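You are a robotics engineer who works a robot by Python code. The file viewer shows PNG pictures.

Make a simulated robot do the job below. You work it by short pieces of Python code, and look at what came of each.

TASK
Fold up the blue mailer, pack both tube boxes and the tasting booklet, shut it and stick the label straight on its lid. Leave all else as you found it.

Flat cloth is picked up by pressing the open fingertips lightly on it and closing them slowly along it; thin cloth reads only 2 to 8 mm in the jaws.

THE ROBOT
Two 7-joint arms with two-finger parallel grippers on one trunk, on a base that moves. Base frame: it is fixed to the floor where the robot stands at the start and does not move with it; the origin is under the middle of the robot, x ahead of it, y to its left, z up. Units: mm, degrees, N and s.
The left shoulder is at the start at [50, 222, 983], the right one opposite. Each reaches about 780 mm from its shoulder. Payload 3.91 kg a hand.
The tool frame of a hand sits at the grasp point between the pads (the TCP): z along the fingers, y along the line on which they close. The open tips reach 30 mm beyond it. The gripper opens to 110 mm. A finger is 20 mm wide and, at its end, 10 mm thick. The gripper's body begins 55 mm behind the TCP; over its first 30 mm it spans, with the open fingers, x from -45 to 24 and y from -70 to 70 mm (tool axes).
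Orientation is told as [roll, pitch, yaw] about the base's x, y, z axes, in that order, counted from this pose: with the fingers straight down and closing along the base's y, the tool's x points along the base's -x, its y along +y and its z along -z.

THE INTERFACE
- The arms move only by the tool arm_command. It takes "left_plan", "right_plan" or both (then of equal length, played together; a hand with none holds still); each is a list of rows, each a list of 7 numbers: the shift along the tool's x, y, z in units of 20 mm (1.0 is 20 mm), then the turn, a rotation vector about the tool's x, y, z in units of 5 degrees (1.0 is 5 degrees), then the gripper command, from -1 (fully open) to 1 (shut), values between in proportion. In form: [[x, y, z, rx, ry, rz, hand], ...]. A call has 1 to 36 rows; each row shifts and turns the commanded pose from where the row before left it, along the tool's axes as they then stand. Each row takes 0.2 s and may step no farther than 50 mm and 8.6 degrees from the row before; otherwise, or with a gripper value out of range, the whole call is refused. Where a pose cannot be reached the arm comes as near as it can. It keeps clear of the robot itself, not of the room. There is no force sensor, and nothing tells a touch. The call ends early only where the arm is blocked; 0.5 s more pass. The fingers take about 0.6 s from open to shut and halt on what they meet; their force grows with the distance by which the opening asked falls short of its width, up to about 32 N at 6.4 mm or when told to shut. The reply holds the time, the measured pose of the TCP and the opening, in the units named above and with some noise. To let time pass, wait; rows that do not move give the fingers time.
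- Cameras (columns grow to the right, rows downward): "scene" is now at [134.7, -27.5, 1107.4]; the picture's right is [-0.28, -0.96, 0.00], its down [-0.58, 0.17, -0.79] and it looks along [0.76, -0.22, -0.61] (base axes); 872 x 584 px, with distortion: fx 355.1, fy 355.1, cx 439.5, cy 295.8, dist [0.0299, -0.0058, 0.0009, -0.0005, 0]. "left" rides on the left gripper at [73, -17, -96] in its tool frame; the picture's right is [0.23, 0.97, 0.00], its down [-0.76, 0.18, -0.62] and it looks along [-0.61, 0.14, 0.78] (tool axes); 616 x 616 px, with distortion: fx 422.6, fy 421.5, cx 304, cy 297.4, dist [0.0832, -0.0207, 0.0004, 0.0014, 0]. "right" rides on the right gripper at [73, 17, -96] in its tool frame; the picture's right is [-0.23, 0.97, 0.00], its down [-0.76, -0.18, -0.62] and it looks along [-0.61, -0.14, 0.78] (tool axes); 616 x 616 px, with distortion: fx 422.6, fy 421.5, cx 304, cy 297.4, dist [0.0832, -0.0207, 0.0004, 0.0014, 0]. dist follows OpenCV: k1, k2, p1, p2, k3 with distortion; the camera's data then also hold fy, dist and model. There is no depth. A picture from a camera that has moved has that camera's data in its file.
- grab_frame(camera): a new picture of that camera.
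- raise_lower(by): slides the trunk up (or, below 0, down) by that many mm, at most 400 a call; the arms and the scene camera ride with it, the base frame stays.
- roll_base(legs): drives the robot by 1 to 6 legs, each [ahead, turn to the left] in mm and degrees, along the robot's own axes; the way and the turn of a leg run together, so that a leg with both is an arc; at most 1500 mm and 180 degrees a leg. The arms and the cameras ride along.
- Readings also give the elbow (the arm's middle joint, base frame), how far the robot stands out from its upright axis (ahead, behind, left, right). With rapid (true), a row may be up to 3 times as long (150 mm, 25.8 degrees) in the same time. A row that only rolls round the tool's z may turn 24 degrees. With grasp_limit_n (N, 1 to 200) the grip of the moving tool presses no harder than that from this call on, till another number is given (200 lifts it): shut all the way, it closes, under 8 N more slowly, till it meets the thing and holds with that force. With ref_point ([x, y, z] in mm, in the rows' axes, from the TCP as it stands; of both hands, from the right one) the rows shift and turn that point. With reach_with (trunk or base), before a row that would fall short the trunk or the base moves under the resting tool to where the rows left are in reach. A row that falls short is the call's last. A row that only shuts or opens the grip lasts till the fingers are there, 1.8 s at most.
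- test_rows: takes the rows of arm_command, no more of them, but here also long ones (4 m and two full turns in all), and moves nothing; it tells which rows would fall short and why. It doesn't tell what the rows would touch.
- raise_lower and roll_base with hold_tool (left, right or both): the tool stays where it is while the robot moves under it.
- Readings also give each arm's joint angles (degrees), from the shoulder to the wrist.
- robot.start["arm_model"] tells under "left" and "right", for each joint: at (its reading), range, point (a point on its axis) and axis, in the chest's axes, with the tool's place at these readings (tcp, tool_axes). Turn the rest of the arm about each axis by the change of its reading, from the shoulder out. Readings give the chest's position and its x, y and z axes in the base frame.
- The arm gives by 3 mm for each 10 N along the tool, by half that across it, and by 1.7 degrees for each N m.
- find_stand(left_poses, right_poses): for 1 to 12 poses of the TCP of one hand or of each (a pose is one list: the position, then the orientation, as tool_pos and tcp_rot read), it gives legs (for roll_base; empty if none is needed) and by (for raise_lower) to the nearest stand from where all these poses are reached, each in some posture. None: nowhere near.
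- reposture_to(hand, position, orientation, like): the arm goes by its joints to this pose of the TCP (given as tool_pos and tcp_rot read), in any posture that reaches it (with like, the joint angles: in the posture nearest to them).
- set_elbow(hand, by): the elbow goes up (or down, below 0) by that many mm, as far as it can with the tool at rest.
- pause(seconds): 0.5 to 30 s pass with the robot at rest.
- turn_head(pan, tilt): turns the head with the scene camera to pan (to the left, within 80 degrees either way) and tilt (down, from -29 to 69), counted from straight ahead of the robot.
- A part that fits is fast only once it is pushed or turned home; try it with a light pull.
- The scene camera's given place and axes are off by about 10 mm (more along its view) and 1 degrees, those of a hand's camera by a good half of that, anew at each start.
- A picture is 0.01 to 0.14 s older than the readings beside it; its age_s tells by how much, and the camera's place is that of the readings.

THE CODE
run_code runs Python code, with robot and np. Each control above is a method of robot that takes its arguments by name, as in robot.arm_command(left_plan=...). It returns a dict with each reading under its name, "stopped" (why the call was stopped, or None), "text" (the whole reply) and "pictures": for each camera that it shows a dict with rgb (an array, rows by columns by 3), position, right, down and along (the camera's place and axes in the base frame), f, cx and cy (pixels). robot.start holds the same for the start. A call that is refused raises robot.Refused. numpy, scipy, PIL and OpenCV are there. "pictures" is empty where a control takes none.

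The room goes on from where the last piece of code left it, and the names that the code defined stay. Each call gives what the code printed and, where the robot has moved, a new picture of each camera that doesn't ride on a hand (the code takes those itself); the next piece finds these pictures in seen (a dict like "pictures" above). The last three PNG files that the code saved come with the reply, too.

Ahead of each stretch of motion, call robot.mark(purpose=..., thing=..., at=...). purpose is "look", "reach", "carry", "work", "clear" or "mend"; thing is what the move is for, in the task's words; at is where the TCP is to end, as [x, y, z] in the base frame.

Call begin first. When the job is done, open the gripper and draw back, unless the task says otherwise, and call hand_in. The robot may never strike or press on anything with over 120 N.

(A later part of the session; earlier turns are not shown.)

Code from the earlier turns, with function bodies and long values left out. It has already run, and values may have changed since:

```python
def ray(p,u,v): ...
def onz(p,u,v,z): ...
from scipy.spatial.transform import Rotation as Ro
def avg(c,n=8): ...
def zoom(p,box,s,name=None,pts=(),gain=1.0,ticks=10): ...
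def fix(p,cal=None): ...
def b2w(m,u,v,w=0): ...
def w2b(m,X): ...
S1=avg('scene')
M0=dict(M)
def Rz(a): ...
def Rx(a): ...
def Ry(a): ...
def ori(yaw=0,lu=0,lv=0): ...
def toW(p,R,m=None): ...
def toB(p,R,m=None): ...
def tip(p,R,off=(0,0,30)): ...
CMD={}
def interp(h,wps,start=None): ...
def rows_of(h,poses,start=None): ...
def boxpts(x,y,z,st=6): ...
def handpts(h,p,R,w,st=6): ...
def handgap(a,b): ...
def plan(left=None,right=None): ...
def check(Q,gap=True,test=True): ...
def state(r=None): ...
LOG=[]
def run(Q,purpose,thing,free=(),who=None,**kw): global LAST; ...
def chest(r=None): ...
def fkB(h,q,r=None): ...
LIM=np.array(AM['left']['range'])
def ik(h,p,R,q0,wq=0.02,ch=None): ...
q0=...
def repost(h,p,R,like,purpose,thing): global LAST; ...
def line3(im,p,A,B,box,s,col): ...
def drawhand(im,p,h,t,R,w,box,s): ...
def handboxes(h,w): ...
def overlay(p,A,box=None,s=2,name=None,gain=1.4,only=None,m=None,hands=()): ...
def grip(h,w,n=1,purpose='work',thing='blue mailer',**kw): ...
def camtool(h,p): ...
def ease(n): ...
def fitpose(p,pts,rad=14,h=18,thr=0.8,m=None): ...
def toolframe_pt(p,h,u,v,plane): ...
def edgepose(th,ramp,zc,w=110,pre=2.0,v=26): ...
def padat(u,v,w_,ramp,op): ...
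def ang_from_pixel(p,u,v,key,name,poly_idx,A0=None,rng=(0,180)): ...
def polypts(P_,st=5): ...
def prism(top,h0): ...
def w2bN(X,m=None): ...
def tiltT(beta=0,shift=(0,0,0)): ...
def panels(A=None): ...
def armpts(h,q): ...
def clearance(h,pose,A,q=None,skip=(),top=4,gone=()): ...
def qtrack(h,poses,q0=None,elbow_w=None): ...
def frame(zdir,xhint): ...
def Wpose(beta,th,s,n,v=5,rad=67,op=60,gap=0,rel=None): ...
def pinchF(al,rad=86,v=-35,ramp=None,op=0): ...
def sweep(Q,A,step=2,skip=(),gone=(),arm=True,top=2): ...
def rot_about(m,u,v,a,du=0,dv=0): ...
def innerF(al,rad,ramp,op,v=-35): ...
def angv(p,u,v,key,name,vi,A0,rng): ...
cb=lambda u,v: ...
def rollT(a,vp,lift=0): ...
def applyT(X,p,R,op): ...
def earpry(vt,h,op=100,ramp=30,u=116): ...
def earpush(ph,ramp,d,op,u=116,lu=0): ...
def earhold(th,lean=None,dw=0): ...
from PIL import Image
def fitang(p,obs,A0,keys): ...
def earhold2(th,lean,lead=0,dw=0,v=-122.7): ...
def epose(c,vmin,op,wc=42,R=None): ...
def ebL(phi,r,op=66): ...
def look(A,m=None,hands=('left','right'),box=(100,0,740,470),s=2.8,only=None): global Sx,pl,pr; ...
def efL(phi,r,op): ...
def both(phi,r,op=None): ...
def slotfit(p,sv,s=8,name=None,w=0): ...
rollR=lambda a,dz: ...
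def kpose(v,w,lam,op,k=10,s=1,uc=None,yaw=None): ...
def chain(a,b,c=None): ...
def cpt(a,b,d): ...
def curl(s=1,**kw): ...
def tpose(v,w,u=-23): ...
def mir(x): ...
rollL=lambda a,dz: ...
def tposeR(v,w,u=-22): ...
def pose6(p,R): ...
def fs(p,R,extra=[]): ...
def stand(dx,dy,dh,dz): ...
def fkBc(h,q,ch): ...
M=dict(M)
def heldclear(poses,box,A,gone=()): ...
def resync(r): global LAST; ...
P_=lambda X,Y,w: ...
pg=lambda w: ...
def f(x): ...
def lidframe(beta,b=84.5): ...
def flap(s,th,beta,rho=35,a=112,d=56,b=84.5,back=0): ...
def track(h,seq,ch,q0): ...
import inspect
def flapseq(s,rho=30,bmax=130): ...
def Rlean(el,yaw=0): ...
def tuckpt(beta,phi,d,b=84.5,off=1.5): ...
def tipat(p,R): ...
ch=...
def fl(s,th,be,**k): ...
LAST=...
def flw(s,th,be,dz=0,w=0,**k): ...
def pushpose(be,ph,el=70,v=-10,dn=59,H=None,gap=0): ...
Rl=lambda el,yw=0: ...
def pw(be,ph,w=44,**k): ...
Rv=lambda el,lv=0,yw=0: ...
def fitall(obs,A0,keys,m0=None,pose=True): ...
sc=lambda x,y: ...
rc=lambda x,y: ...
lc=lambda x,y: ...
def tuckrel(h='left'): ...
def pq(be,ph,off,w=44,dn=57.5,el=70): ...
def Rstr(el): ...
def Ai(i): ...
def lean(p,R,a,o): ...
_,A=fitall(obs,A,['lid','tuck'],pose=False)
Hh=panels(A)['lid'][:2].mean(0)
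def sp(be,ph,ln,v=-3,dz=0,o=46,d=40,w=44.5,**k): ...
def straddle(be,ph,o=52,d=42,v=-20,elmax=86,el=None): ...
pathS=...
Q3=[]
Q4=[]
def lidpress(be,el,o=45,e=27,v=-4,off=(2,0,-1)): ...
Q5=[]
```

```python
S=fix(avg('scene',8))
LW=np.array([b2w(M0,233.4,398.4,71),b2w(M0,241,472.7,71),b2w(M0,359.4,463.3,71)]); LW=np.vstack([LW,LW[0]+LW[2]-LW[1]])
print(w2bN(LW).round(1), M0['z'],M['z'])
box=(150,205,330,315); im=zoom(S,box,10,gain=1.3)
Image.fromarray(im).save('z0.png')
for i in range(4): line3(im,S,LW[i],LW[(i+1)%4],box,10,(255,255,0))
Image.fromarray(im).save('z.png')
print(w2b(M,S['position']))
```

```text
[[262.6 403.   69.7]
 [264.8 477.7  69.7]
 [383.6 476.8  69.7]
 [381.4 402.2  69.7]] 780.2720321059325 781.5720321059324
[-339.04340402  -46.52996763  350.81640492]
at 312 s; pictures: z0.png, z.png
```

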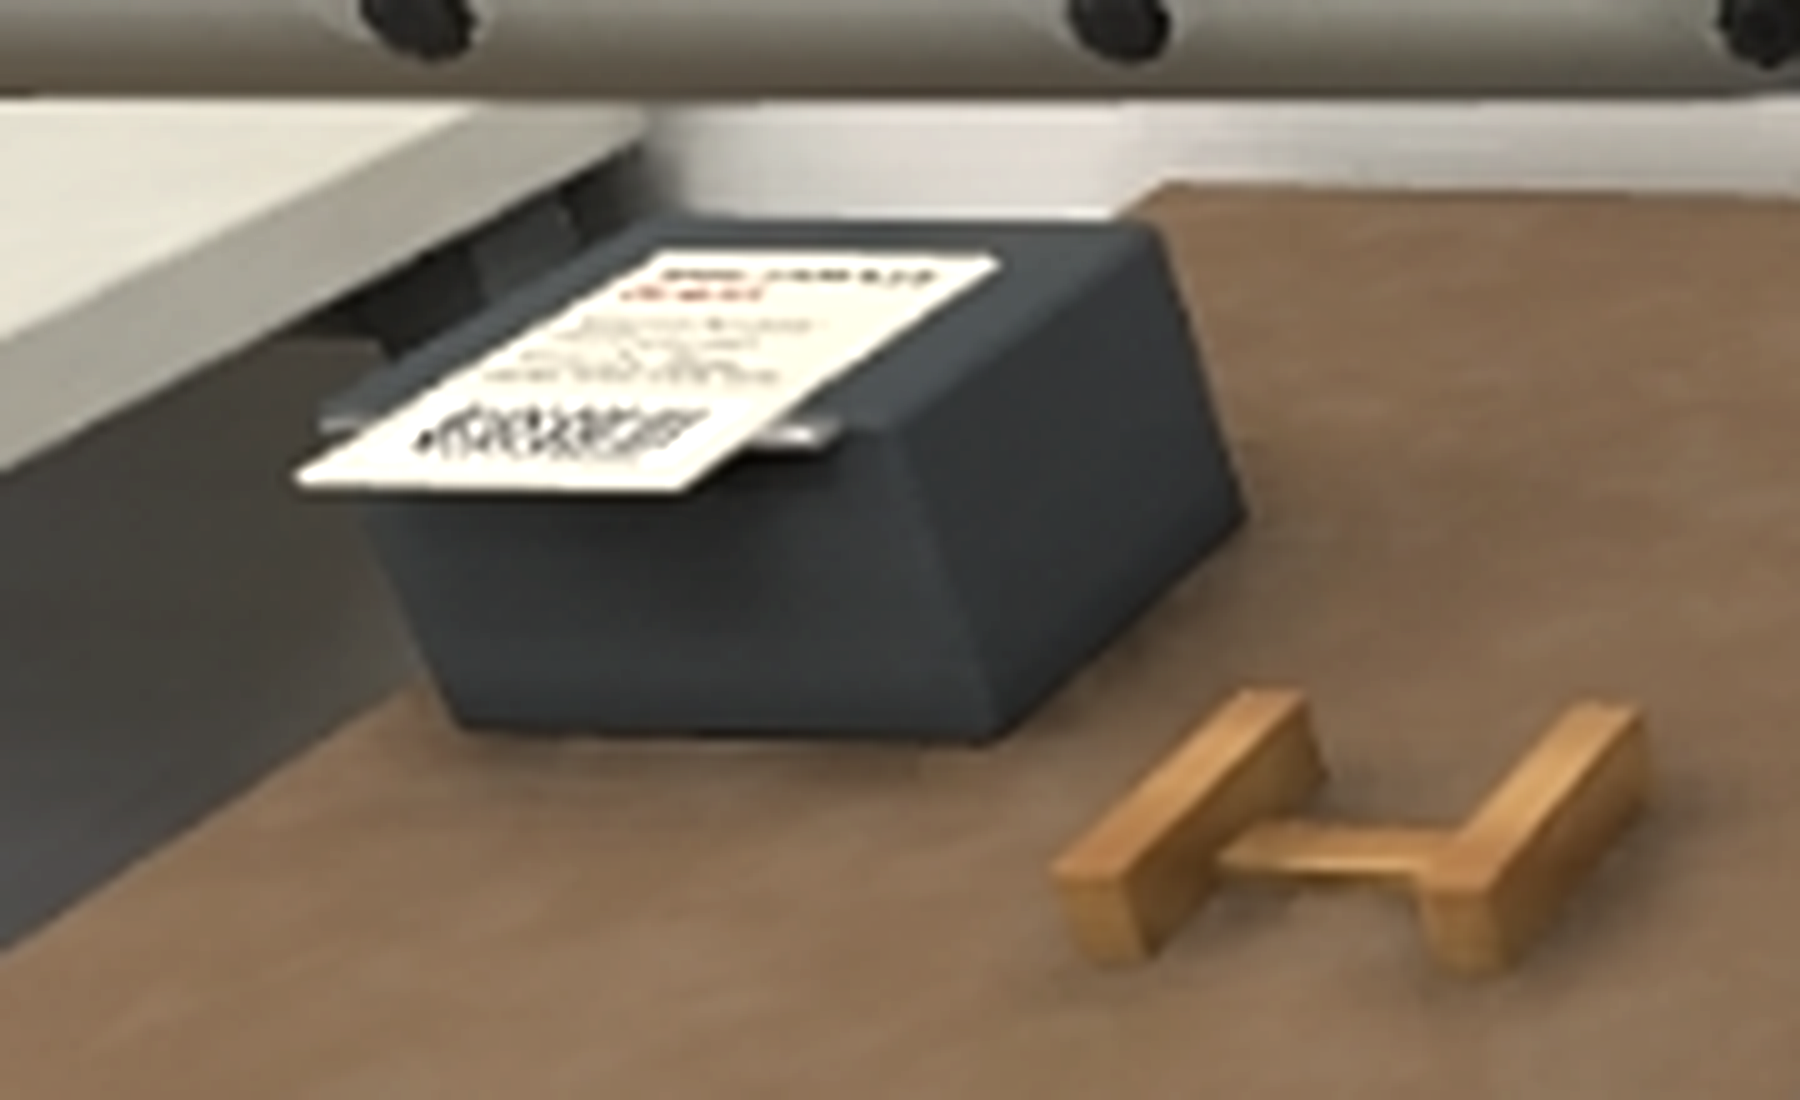

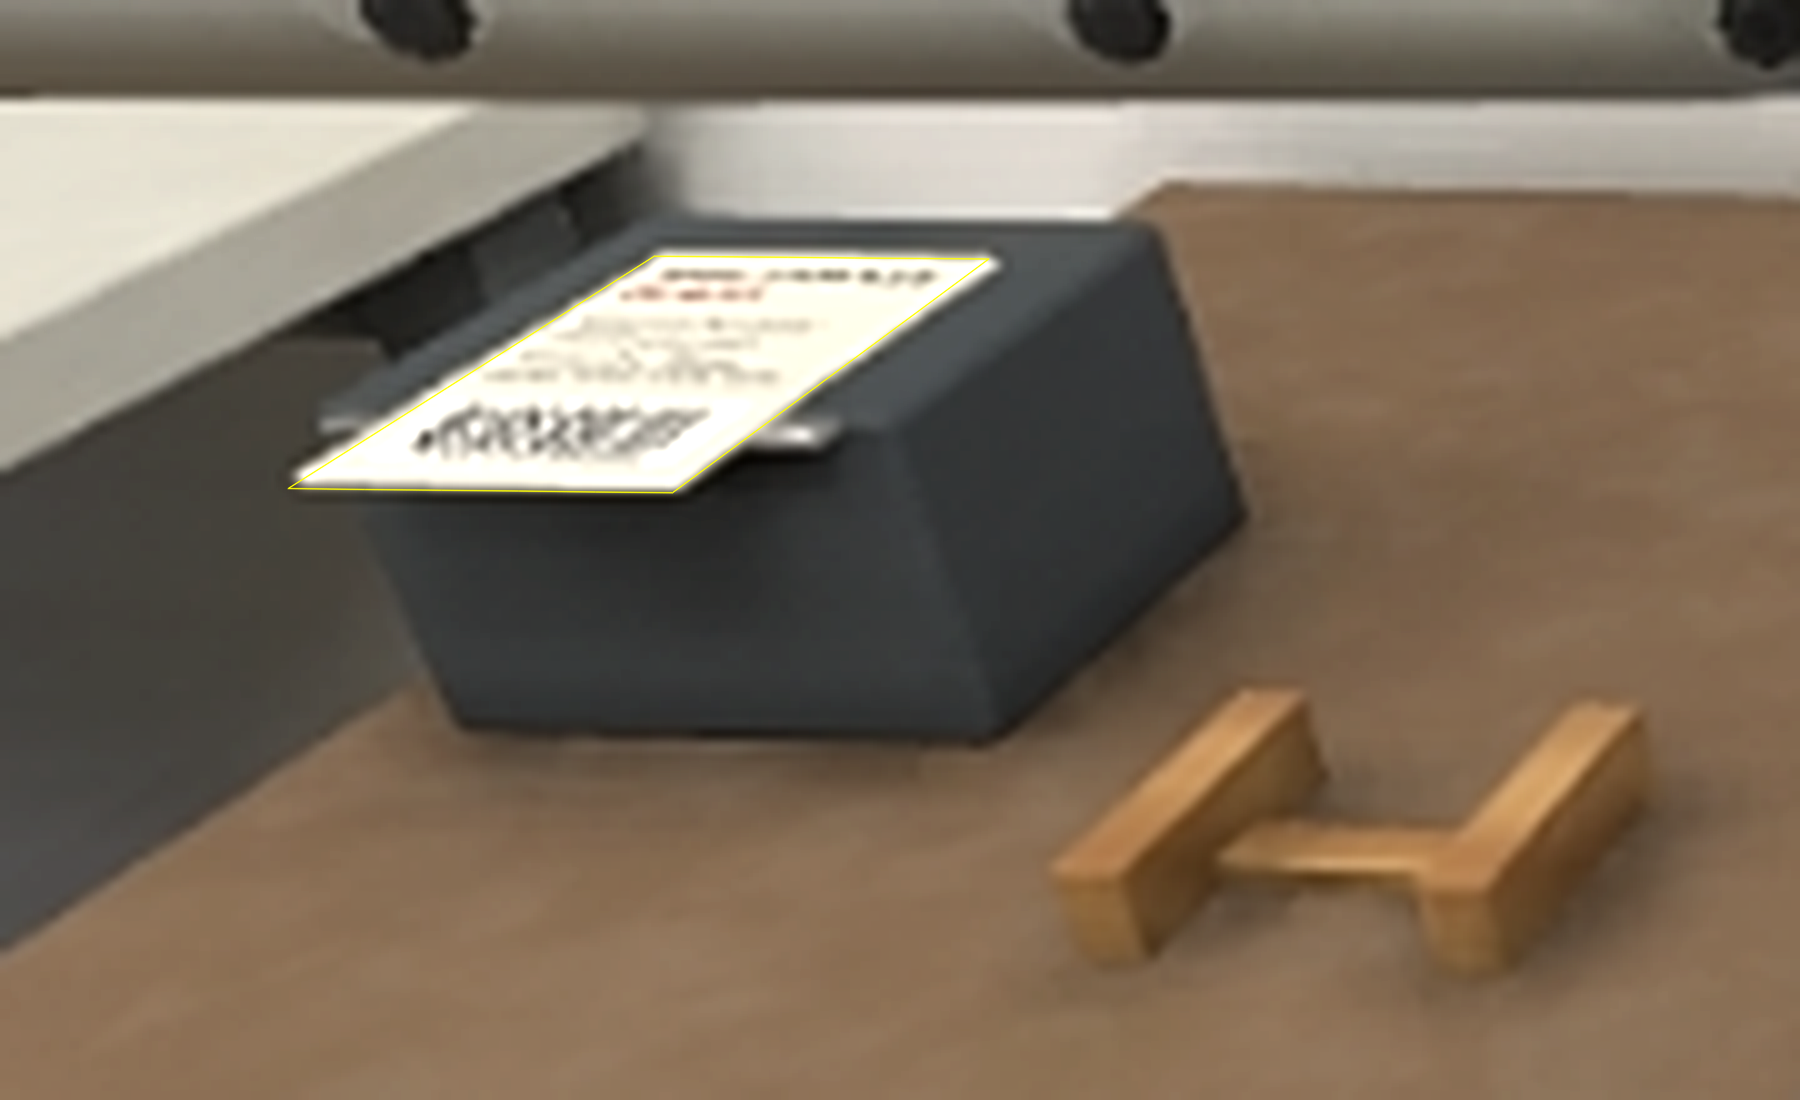

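```python
zc=lambda x,y:(150+x/10-.5,205+y/10-.5)
def onw(p,px,w): return w2b(M,np.ravel(onz(p,px,M['z']+w)))
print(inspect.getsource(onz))
for nm,px,w in[('lab FL',zc(296,484),69.7),('lab FR',zc(686,491),69.7),('lab BR',zc(1001,260),69.7),('lab BL',zc(661,251),69.7),('bar R front',zc(812,440),68.5),('bar L front',zc(322,430),68.5),('disp FR top',zc(885,428),69),('disp FR bot',zc(992,742),-2),('disp FL bot',zc(458,728),-2),('white',(100,262),0),('white',(100,262),120),('white',(5,300),120)]:
    print(nm,onw(S,px,w).round(1))
def Rlab(yaw,pitch=0,ly=0):
    "label frame yaw ly, pitched down; hand yawed by yaw within the label's plane"
    return Rz(ly)@Ry(pitch)@Rz(yaw)@Rstr(0)
ch=chest(); q0=LAST['left_joint angles']
for yw in(0,10,15,22):
    seq=[tipat((-73,-3,110),Rstr(89)),tipat((40,220,150),Rz(yw/2)@Rstr(50)),tipat((170,400,100),Rz(yw)@Rstr(12)),tipat((235,430,70),Rlab(yw)),tipat((281,440,70),Rlab(yw)),tipat((200,400,120),Rlab(yw)),tipat((60,200,140),Rlab(yw)),tipat((-39,-4,125),Rlab(yw,4)),tipat((-39,-4,93),Rlab(yw,8)),tipat((-80,-15,100),Rlab(yw,8))]
    print(yw,track('left',seq,ch,q0)[2:])
```

```text
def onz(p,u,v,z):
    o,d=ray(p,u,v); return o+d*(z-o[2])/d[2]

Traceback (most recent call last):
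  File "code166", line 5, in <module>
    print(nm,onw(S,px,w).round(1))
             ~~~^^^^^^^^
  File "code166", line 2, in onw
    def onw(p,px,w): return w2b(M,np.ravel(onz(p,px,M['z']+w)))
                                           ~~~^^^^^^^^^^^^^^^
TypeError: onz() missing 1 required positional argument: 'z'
at 312 s; pictures: none, as the robot has not moved
```

```python
def onw(p,px,w): return w2b(M,np.ravel(onz(p,px[0],px[1],M['z']+w)))
for nm,px,w in[('lab FL',zc(296,484),69.7),('lab FR',zc(686,491),69.7),('lab BR',zc(1001,260),69.7),('lab BL',zc(661,251),69.7),('bar R front',zc(812,440),68.5),('bar L front',zc(322,430),68.5),('disp FR top',zc(885,428),69),('disp FR bot',zc(992,742),-2),('disp FL bot',zc(458,728),-2),('white',(100,262),0),('white',(100,262),120),('white',(5,300),120)]:
    print(nm,onw(S,px,w).round(1))
def Rlab(yaw,pitch=0,ly=0):
    "label frame yaw ly, pitched down; hand yawed by yaw within the label's plane"
    return Rz(ly)@Ry(pitch)@Rz(yaw)@Rstr(0)
ch=chest(); q0=LAST['left_joint angles']
for yw in(0,10,15,22):
    seq=[tipat((-73,-3,110),Rstr(89)),tipat((40,220,150),Rz(yw/2)@Rstr(50)),tipat((170,400,100),Rz(yw)@Rstr(12)),tipat((235,430,70),Rlab(yw)),tipat((281,440,70),Rlab(yw)),tipat((200,400,120),Rlab(yw)),tipat((60,200,140),Rlab(yw)),tipat((-39,-4,125),Rlab(yw,4)),tipat((-39,-4,93),Rlab(yw,8)),tipat((-80,-15,100),Rlab(yw,8))]
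    print(yw,track('left',seq,ch,q0)[2:])
```

```text
lab FL [266.8 477.5  69.7]
lab FR [263.4 400.9  69.7]
lab BR [380.7 399.2  69.7]
lab BL [386.7 477.2  69.7]
bar R front [289.2 391.3  68.5]
bar L front [294.5 491.4  68.5]
disp FR top [293.7 379.1  69. ]
disp FR bot [294.6 380.6  -2. ]
disp FL bot [300.9 496.2  -2. ]
white [369.4 755.4   0. ]
white [127.1 481.1 120. ]
white [ 22.4 508.9 120. ]
0 [([67, 70, -74, 87, -163, 15, -22], 0), ([50, 49, -45, 56, -163, -6, -45], 0), ([67, 37, -64, 26, -163, -19, -37], 0), ([42, 55, -34, 78, -163, 9, -45], 0), ([14, -22, 17, 130, -163, 55, -125], 3), ([-24, -22, -23, 136, -163, 22, -134], 64), ([-27, -22, -22, 134, -163, 22, -134], 64), ([-41, -22, -31, 139, -163, 13, -142], 62)]
10 [([37, 56, -29, 91, -163, 35, -44], 0), ([40, 35, -15, 62, -163, 9, -71], 0), ([56, 33, -32, 38, -160, -2, -65], 0), ([32, 31, -2, 83, -163, 25, -78], 0), ([11, -22, 15, 128, -163, 45, -126], 28), ([-28, -22, -26, 131, -163, 6, -140], 83), ([-30, -22, -25, 130, -163, 6, -139], 83), ([-41, -22, -39, 128, -140, -16, -171], 72)]
15 [([30, 33, 0, 92, -163, 45, -75], 7), ([38, 22, 4, 64, -163, 15, -92], 0), ([52, 24, -8, 41, -158, 4, -91], 0), ([37, 6, 23, 84, -163, 33, -114], 0), ([9, -22, 14, 127, -163, 39, -126], 40), ([-26, -22, -34, 121, -135, -22, -171], 83), ([-27, -22, -33, 119, -134, -22, -171], 82), ([-40, -22, -41, 125, -141, -22, -171], 76)]
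22 [([120, 50, -146, 91, -163, 46, 25], 19), ([104, 34, -146, 62, -163, 43, 37], 47), ([92, 25, -146, 35, -163, 30, 40], 36), ([116, 41, -146, 82, -163, 51, 32], 42), ([123, 26, -146, 125, -163, 98, 49], 5), ([122, -15, -126, 119, -124, 114, 61], 0), ([118, -16, -128, 118, -124, 112, 61], 0), ([123, -22, -123, 121, -115, 114, 67], 0)]
at 312 s; pictures: none, as the robot has not moved
```

```python
def longrows(h,seq,w=30):
    return rows_of(h,[(*toW(p,R),w) for p,R in seq])
def labseq(yw):
    return [tipat((-73,-3,110),Rstr(89)),tipat((40,220,150),Rz(yw/2)@Rstr(55)),tipat((170,400,100),Rz(yw)@Rstr(15)),tipat((235,430,70),Rlab(yw)),tipat((281,440,70),Rlab(yw)),tipat((200,400,120),Rlab(yw)),tipat((60,200,140),Rlab(yw)),tipat((-39,-4,125),Rlab(yw,4)),tipat((-39,-4,93),Rlab(yw,8)),tipat((-80,-15,100),Rlab(yw,8))]
for yw in(0,8,15,22,30):
    print(yw,robot.test_rows(left_plan=longrows('left',labseq(yw)))['text'][:600])
print(LIM)
import itertools
def allsol(h,p,R,ch=None,n=40,seed=0):
    rng=np.random.default_rng(seed); out=[]
    for i in range(n):
        q,e=ik(h,p,R,rng.uniform(LIM[:,0]+20,LIM[:,1]-20),wq=0.002,ch=ch)
        if e<1: out.append((round(float(np.min(np.minimum(q-LIM[:,0],LIM[:,1]-q)))),q.round().astype(int).tolist(),fkBc(h,q,ch or chest())[3].round().astype(int).tolist()))
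    return sorted(out,reverse=True)
for yw in(0,15):
    for nm,i in(('pick',4),('place',8)):
        print(yw,nm); [print('  ',s) for s in allsol('left',*labseq(yw)[i])[:8]]
```

```text
0 left hand would fall short: row 7, 8, 9, 10 (row 7: the arm would meet the robot's body; short by 31.0 mm and 0.0 degrees; another posture of the arm reaches the last pose; with reach_with the robot looks for a place from which the rows are in reach)
8 left hand would fall short: row 7, 8, 9, 10 (row 7: the arm would meet the robot's body; short by 102.0 mm and 0.0 degrees; another posture of the arm reaches the last pose; with reach_with the robot looks for a place from which the rows are in reach)
15 left hand would fall short: row 3, 4, 5, 6, 7, 8, 9, 10 (row 3: joint 5 at its end (1 is at the shoulder); short by 17.0 mm and 3.0 degrees; another posture of the arm reaches the last pose; with reach_with the robot looks for a place from which the rows are in reach)
22 left hand would fall short: row 3, 4, 5, 6, 7, 8 (row 3: joint 5 at its end (1 is at the shoulder); short by 17.0 mm and 3.0 degrees; another posture of the arm reaches the last pose; with reach_with the robot looks for a place from which the rows are in reach)
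30 left hand would fall short: row 4, 5, 6, 7, 10 (row 4: joint 3, 5 at its end (1 is at the shoulder); short by 73.0 mm and 15.0 degrees; the last pose is in reach with the trunk moved by 50.0 mm; with reach_with the robot looks for a place from which the rows are in reach)
[[ -66.  170.]
 [ -23.  147.]
 [-147.  147.]
 [   2.  144.]
 [-164.  164.]
 [-115.  115.]
 [-172.  172.]]
0 pick
   (24, [79, 14, 116, 26, 3, -45, -28], [-157, 273, 160])
   (24, [78, 14, 110, 26, 8, -45, -26], [-157, 271, 155])
   (24, [76, 38, -101, 26, 62, 24, 128], [-199, 349, 156])
   (24, [75, 38, -95, 26, -124, -23, -50], [-200, 349, 153])
   (24, [74, 38, -92, 26, 52, 22, 131], [-201, 349, 151])
   (24, [74, 38, -93, 26, -126, -22, -50], [-201, 349, 152])
   (24, [73, 38, -90, 26, 50, 22, 131], [-201, 349, 149])
   (24, [67, 37, -64, 26, 16, 19, 144], [-205, 346, 132])
0 place
   (10, [42, 20, -76, 134, -34, -100, 156], [-237, 261, 11])
   (10, [36, 18, -71, 134, -37, -97, 151], [-257, 253, -9])
   (10, [32, 16, -68, 134, -39, -94, 147], [-274, 244, -23])
   (10, [26, 14, -63, 134, -42, -90, 142], [-297, 230, -40])
   (10, [20, 10, -59, 134, 136, 85, -43], [-323, 213, -55])
   (10, [11, 4, -52, 134, -47, -77, 129], [-364, 181, -70])
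   (10, [4, -2, -48, 134, -49, -70, 122], [-398, 151, -75])
   (10, [2, -3, -47, 134, -49, -68, 121], [-405, 143, -76])
15 pick
   (39, [71, 40, -83, 41, -51, -20, -133], [-209, 357, 143])
   (39, [60, 36, -50, 41, 123, 12, 26], [-215, 344, 106])
   (39, [52, 25, -11, 41, 11, -4, 103], [-209, 305, 70])
   (39, [52, 24, -7, 41, 29, -4, 81], [-208, 299, 68])
   (39, [52, 23, -5, 41, 34, -5, 73], [-207, 296, 67])
   (39, [52, 22, -2, 41, 42, -5, 63], [-205, 292, 66])
   (39, [52, 22, -2, 41, 42, -5, 63], [-205, 292, 66])
   (38, [70, 40, -81, 41, -52, -19, -134], [-210, 357, 141])
15 place
   (20, [18, -2, -60, 124, -62, -93, 135], [-328, 149, -59])
   (20, [16, -3, -59, 124, 117, 90, -46], [-339, 142, -62])
   (14, [7, -9, -54, 124, -68, -81, 129], [-380, 112, -68])
   (12, [4, -11, -52, 124, 110, 77, -52], [-397, 100, -67])
   (6, [-3, -17, -49, 124, 107, 68, -55], [-431, 70, -60])
   (5, [38, 7, -73, 124, -48, -110, 148], [-245, 194, -12])
   (2, [41, 7, -76, 124, -45, -113, 151], [-233, 199, -1])
   (2, [41, 7, -76, 124, -45, -113, 151], [-233, 199, -2])
at 312 s; pictures: scene
```

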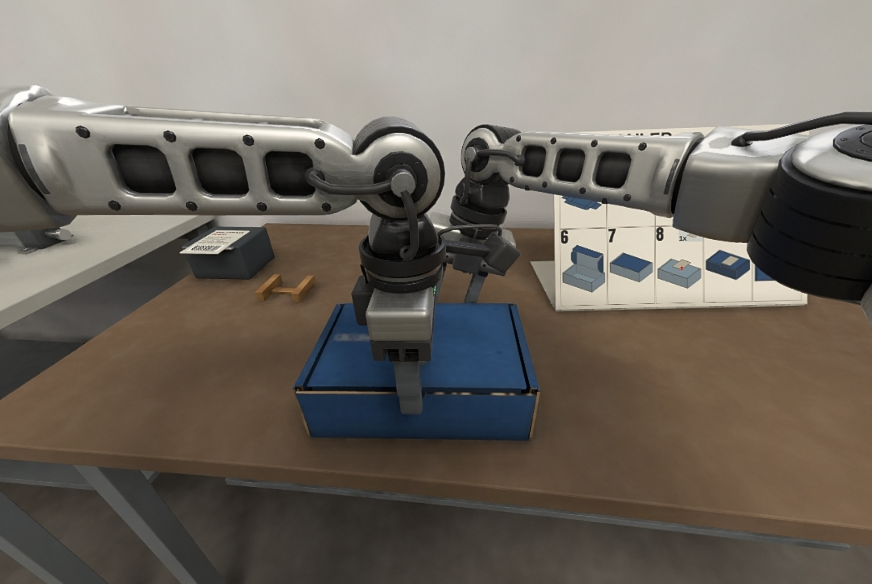

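```python
def dense(seq,step=30,ang=8):
    out=[seq[0]]; idx=[0]
    for (p0,R0_),(p1,R1) in zip(seq[:-1],seq[1:]):
        rv=Ro.from_matrix(R0_.T@R1).as_rotvec(); n=int(max(1,np.ceil(np.linalg.norm(p1-p0)/step),np.ceil(np.degrees(np.linalg.norm(rv))/ang)))
        out+=[(p0+(p1-p0)*k/n,R0_@Ro.from_rotvec(rv*k/n).as_matrix()) for k in range(1,n+1)]; idx.append(len(out)-1)
    return out,idx
for dz in(-90,-130,-170):
    ch=stand(0,0,0,dz)
    for yw in(0,8,16):
        D,idx=dense(labseq(yw)); q=np.array(q0,float)
        for k in range(1,5): q,e=ik('left',*D[0],q,ch=stand(0,0,0,dz*k/4))
        T=track('left',D,ch,q); qs=np.array([t[0] for t in T])
        print(dz,yw,'maxerr',max(t[1] for t in T),'j5',qs[:,4].min(),'j6',qs[:,5].min(),qs[:,5].max(),'j4',qs[:,3].min(),qs[:,3].max(),'pick',T[idx[4]][0],fkBc('left',T[idx[4]][0],ch)[3].round(),'place',T[idx[8]][0],fkBc('left',T[idx[8]][0],ch)[3].round())
```

```text
-90 0 maxerr 21 j5 -163 j6 -9 101 j4 41 142 pick [80, 46, -81, 41, -157, -9, -29] [-220.  381.   95.] place [137, 4, -124, 138, -140, 95, 52] [-220.  184.  340.]
-90 8 maxerr 25 j5 -163 j6 7 110 j4 48 138 pick [67, 43, -50, 48, -155, 7, -53] [-223.  372.   53.] place [132, 1, -119, 133, -133, 103, 49] [-203.  168.  322.]
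-90 16 maxerr 123 j5 -163 j6 -17 98 j4 51 140 pick [59, 11, 24, 51, -160, 23, -124] [-175.  247.   -4.] place [-25, -22, -28, 135, -163, 8, -143] [-526.   50. -124.]
-130 0 maxerr 7 j5 -163 j6 -8 104 j4 43 141 pick [91, 47, -98, 43, -142, -8, -33] [-221.  384.   91.] place [133, 13, -113, 137, -140, 97, 38] [-213.  230.  285.]
-130 8 maxerr 12 j5 -163 j6 9 104 j4 50 137 pick [76, 46, -63, 50, -155, 9, -44] [-223.  382.   46.] place [139, 4, -116, 132, -128, 98, 44] [-229.  183.  309.]
-130 16 maxerr 16 j5 -163 j6 26 112 j4 53 133 pick [61, 17, 13, 53, -163, 26, -108] [-177.  273.  -30.] place [136, 0, -113, 126, -122, 106, 43] [-218.  162.  299.]
-170 0 maxerr 0 j5 -163 j6 6 114 j4 43 139 pick [79, 44, -55, 43, -78, 15, -127] [-214.  375.   18.] place [103, 20, -82, 135, -154, 114, 4] [-156.  266.  117.]
-170 8 maxerr 0 j5 -163 j6 9 114 j4 50 135 pick [90, 48, -84, 50, -156, 9, -28] [-224.  388.   52.] place [120, 14, -95, 130, -139, 114, 20] [-178.  234.  195.]
-170 16 maxerr 5 j5 -163 j6 26 110 j4 53 131 pick [67, 33, -22, 53, -163, 26, -72] [-196.  337.  -32.] place [140, 4, -109, 124, -120, 104, 36] [-235.  182.  274.]
at 312 s; pictures: none, as the robot has not moved
```

```python
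pics={k:v for k,v in list(globals().items()) if isinstance(v,dict) and 'rgb' in v and getattr(v['rgb'],'shape',(0,))[0]==584}
seenp=set()
for k,v in pics.items():
    key=tuple(np.round(v['position']/10))+tuple(np.round(v['along'],1))
    if key in seenp: continue
    seenp.add(key); print(k,w2b(M,v['position']).round(),(Rz(-M['yaw'])@np.array(v['along'])).round(2))
print(sum(1 for r_ in LOG if r_.get('pictures')),len(LOG))
S00=fix(robot.start['pictures']['scene'])
Image.fromarray(np.vstack([zoom(S00,(0,60,440,300),3.6),zoom(S,(0,140,440,400),3.6)])).save('z.png')
```

```text
S [-339.  -47.  351.] [ 0.85  0.04 -0.53]
Sf [-533.  117.  326.] [ 0.79 -0.06 -0.61]
S1 [-525.  117.  476.] [ 0.79 -0.08 -0.61]
S2 [-544.  142.  448.] [ 0.56  0.11 -0.82]
S3 [-223.  -42.  448.] [ 0.57  0.02 -0.82]
Sx [-331.  -46.  354.] [ 0.85  0.03 -0.53]
REFV [-231.  -43.  448.] [ 0.57  0.04 -0.82]
0 105
Traceback (most recent call last):
  File "code170", line 8, in <module>
    S00=fix(robot.start['pictures']['scene'])
  File "code7", line 5, in fix
    c=(CAL if cal is None else cal)[p['cam']]
                                    ~^^^^^^^
KeyError: 'cam'
at 312 s; pictures: none, as the robot has not moved
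```

```python
S1f=fix(S1) if 'cam' in S1 else S1
print(S1.keys(), S.keys())
Image.fromarray(np.vstack([zoom(S1f,(0,0,440,260),3.6),zoom(S,(0,140,440,400),3.6)])).save('z.png')
```

```text
dict_keys(['position', 'right', 'down', 'along', 'f', 'cx', 'cy', 'fy', 'dist', 'model', 'age_s', 'rgb', 'cam', 'r']) dict_keys(['position', 'right', 'down', 'along', 'f', 'cx', 'cy', 'fy', 'dist', 'model', 'age_s', 'rgb', 'cam', 'r', 'raw'])
at 312 s; pictures: z.png
```

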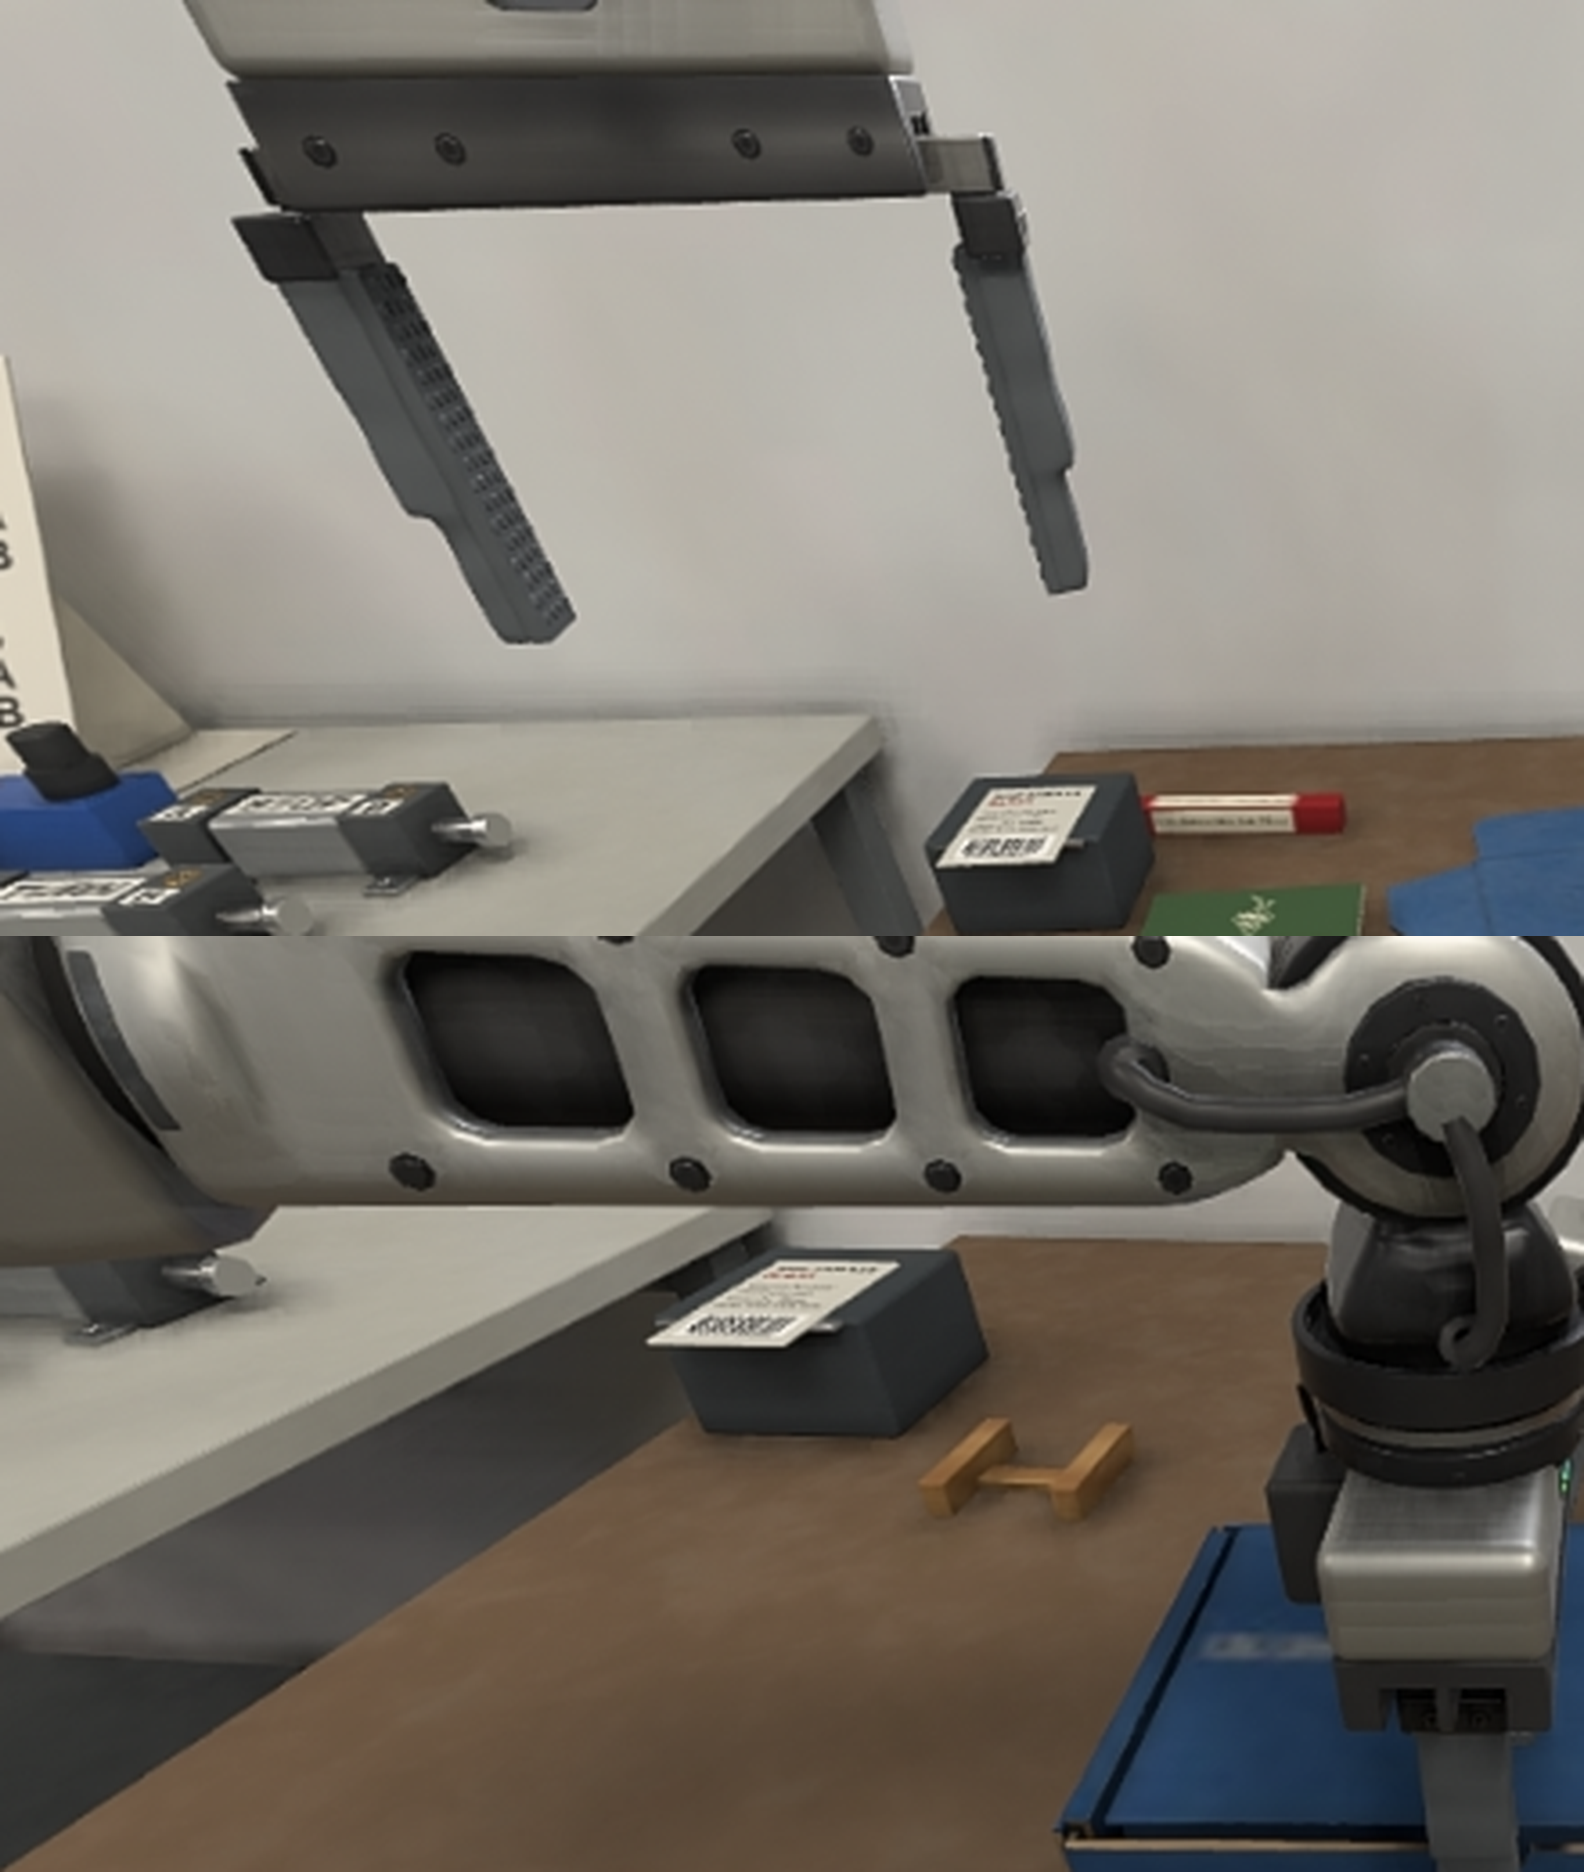

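```python
a1=[(872/3.6,716/3.6),(625/3.6,935/3.6)]; a2=[(0,140+617/3.6),(700/3.6,140+272/3.6)]
def plane(p,pts):
    o,d1=ray(p,*pts[0]); _,d2=ray(p,*pts[1]); n=np.cross(d1,d2); return o,n/np.linalg.norm(n)
o1,n1=plane(S1f,a1); o2,n2=plane(S,a2); print('angle',np.degrees(np.arccos(abs(n1@n2))))
for px in a1:
    o,d=ray(S1f,*px); t=(o2-o)@n2/(d@n2); print(w2b(M,o+t*d).round())
for px in a2:
    o,d=ray(S,*px); t=(o1-o)@n1/(d@n1); print(w2b(M,o+t*d).round())
print([onw(S,px,-2).round() for px in[(0,140+925/3.6),(690/3.6,140+485/3.6)]])
```

```text
angle 11.729476737405092
[613. 640.  43.]
[276. 694.  27.]
[142. 716.  21.]
[565. 648.  40.]
[array([-22., 549.,  -2.]), array([312., 511.,  -2.])]
at 312 s; pictures: none, as the robot has not moved
```

```python
RF=Rstr(0)@Rz(180)
def Rlb(yaw,pitch=0,ly=0): return Rz(ly)@Ry(pitch)@Rz(yaw)@RF
print(RF.round(2))
def labseq2(yw):
    return [tipat((200,415,120),Rlb(yw)),tipat((240,430,70),Rlb(yw)),tipat((281,440,70),Rlb(yw)),tipat((220,410,115),Rlb(yw)),tipat((90,200,140),Rlb(yw)),tipat((-10,50,135),Rlb(yw,2)),tipat((-39,-4,120),Rlb(yw,4)),tipat((-39,-4,93),Rlb(yw,8)),tipat((-80,-15,100),Rlb(yw,8))]
for dz in(0,-60,-120):
    ch=stand(0,0,0,dz)
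    for yw in(0,8,15):
        D,idx=dense(labseq2(yw))
        for qi in([70,45,-80,60,-30,-20,30],[55,35,-50,60,-30,-20,30]):
            T=track('left',D,ch,qi); qs=np.array([t[0] for t in T])
            print(dz,yw,'err',max(t[1] for t in T),'margin',int(np.min(np.minimum(qs-LIM[:,0],LIM[:,1]-qs))),'pre',T[0][0],'pick',T[idx[2]][0],fkBc('left',T[idx[2]][0],ch)[3].round(),'place',T[idx[7]][0],fkBc('left',T[idx[7]][0],ch)[3].round())
```

```text
[[ 0.  0.  1.]
 [ 1.  0.  0.]
 [-0.  1.  0.]]
0 0 err 0 margin 1 pre [60, 63, -65, 76, -47, -10, 35] pick [76, 38, -100, 26, -119, -23, 128] [-199.  349.  157.] place [73, 21, -100, 134, -14, -113, 4] [-163.  270.  133.]
0 0 err 0 margin 2 pre [55, 62, -57, 76, -36, -8, 21] pick [60, 31, -22, 26, -45, 21, -12] [-203.  328.  107.] place [49, 21, -81, 134, -30, -104, -19] [-217.  269.   35.]
0 8 err 0 margin 1 pre [71, 63, -81, 80, -30, -24, 25] pick [70, 41, -81, 37, -88, -14, 83] [-213.  361.  142.] place [50, 14, -83, 129, -33, -113, -19] [-207.  233.   33.]
0 8 err 0 margin 1 pre [58, 62, -63, 80, -24, -22, 11] pick [55, 31, -21, 37, -56, 7, 0] [-214.  328.   87.] place [46, 14, -79, 129, -37, -111, -24] [-219.  233.   19.]
0 15 err 0 margin 1 pre [72, 61, -83, 82, -22, -35, 18] pick [69, 40, -77, 41, -52, -19, 44] [-211.  357.  138.] place [42, 8, -76, 124, -44, -114, -29] [-230.  202.    2.]
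0 15 err 0 margin 1 pre [57, 59, -61, 82, -20, -32, 5] pick [60, 36, -50, 41, -56, -12, 26] [-214.  343.  106.] place [42, 8, -76, 124, -44, -114, -29] [-230.  202.    2.]
-60 0 err 0 margin 1 pre [82, 67, -86, 79, -26, -11, 24] pick [65, 40, -43, 38, -43, 13, 8] [-217.  361.   73.] place [66, 19, -81, 137, -14, -113, -15] [-170.  260.   46.]
-60 0 err 0 margin 1 pre [77, 67, -79, 79, -17, -10, 13] pick [67, 41, -50, 38, -31, 12, 1] [-217.  364.   80.] place [66, 19, -81, 137, -14, -113, -15] [-170.  260.   46.]
-60 8 err 0 margin 1 pre [84, 66, -89, 83, -13, -24, 12] pick [69, 44, -64, 46, -45, -5, 27] [-223.  374.   87.] place [48, 8, -70, 132, -35, -114, -36] [-207.  203.  -34.]
-60 8 err 0 margin 1 pre [71, 65, -71, 83, -7, -23, -2] pick [67, 43, -57, 46, -27, -4, 3] [-223.  371.   80.] place [48, 8, -70, 132, -35, -114, -36] [-207.  203.  -34.]
-60 15 err 0 margin 1 pre [82, 63, -86, 85, -9, -35, 7] pick [76, 44, -80, 49, -29, -19, 22] [-216.  373.  108.] place [42, 0, -67, 127, -47, -114, -43] [-226.  162.  -56.]
-60 15 err 0 margin 1 pre [67, 62, -65, 85, -6, -34, -6] pick [67, 42, -60, 49, -23, -16, 2] [-220.  367.   78.] place [42, 0, -67, 127, -47, -114, -43] [-226.  162.  -56.]
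-120 0 err 0 margin 1 pre [106, 66, -109, 79, -9, -10, 17] pick [79, 46, -72, 42, -25, 8, 13] [-221.  381.   64.] place [111, 19, -100, 138, 27, -110, 21] [-164.  260.  200.]
-120 0 err 0 margin 1 pre [101, 67, -102, 79, -1, -10, 5] pick [81, 47, -76, 42, -13, 7, 4] [-223.  385.   71.] place [104, 19, -95, 138, 22, -113, 14] [-154.  261.  168.]
-120 8 err 0 margin 1 pre [98, 66, -97, 83, 4, -23, -1] pick [84, 48, -83, 49, -15, -8, 10] [-225.  388.   80.] place [120, 10, -105, 132, 39, -113, 31] [-173.  214.  244.]
-120 8 err 0 margin 1 pre [83, 65, -77, 83, 11, -24, -16] pick [80, 47, -74, 49, 1, -7, -12] [-224.  385.   68.] place [120, 10, -105, 132, 39, -113, 31] [-173.  214.  244.]
-120 15 err 0 margin 1 pre [92, 64, -89, 85, 5, -35, -5] pick [84, 47, -85, 53, -9, -19, 5] [-222.  384.   79.] place [126, 3, -109, 127, 50, -113, 39] [-186.  178.  270.]
-120 15 err 0 margin 1 pre [76, 62, -67, 85, 7, -36, -18] pick [76, 45, -66, 53, -2, -18, -15] [-219.  378.   54.] place [44, -9, -57, 127, -49, -114, -58] [-219.  117. -102.]
at 312 s; pictures: none, as the robot has not moved
```

```python
robot.mark(purpose='work',thing='lid of the blue mailer',at=[round(float(a),1) for a in CMD['left'][0]])
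LAST=robot.pause(seconds=5)
pc,Rc=toB(*CMD['left'][:2])
Q=plan(left=[(3,pc+[0,0,14],Rc,56),(3,pc+[0,12,62],Rc,40)])
r=run(Q,'clear','lid of the blue mailer')
look(A,box=(260,240,560,450),s=6,only=['lid','f','b','sL','sR'])
```

```text
left tcp [-74.8   9.3 166.4] err [-2.6  1.3 -0.9] rot err [0.1 0.  0.1] w 39.5 q [115, 22, -95, 98, -67, 92, -17] elbow [-180.  275.  343.]
right tcp [ 92.3 -42.9  88.8] err [ 0.9 -1.5 -0.1] rot err [0.  0.  0.1] w 39.9 q [102, 8, -102, 53, -64, 78, 44] elbow [-123. -284.  275.]
t 319.1 stopped None chest [-474.  -51.  220.]
at 319 s; pictures: scene, o.png, o2.png
```

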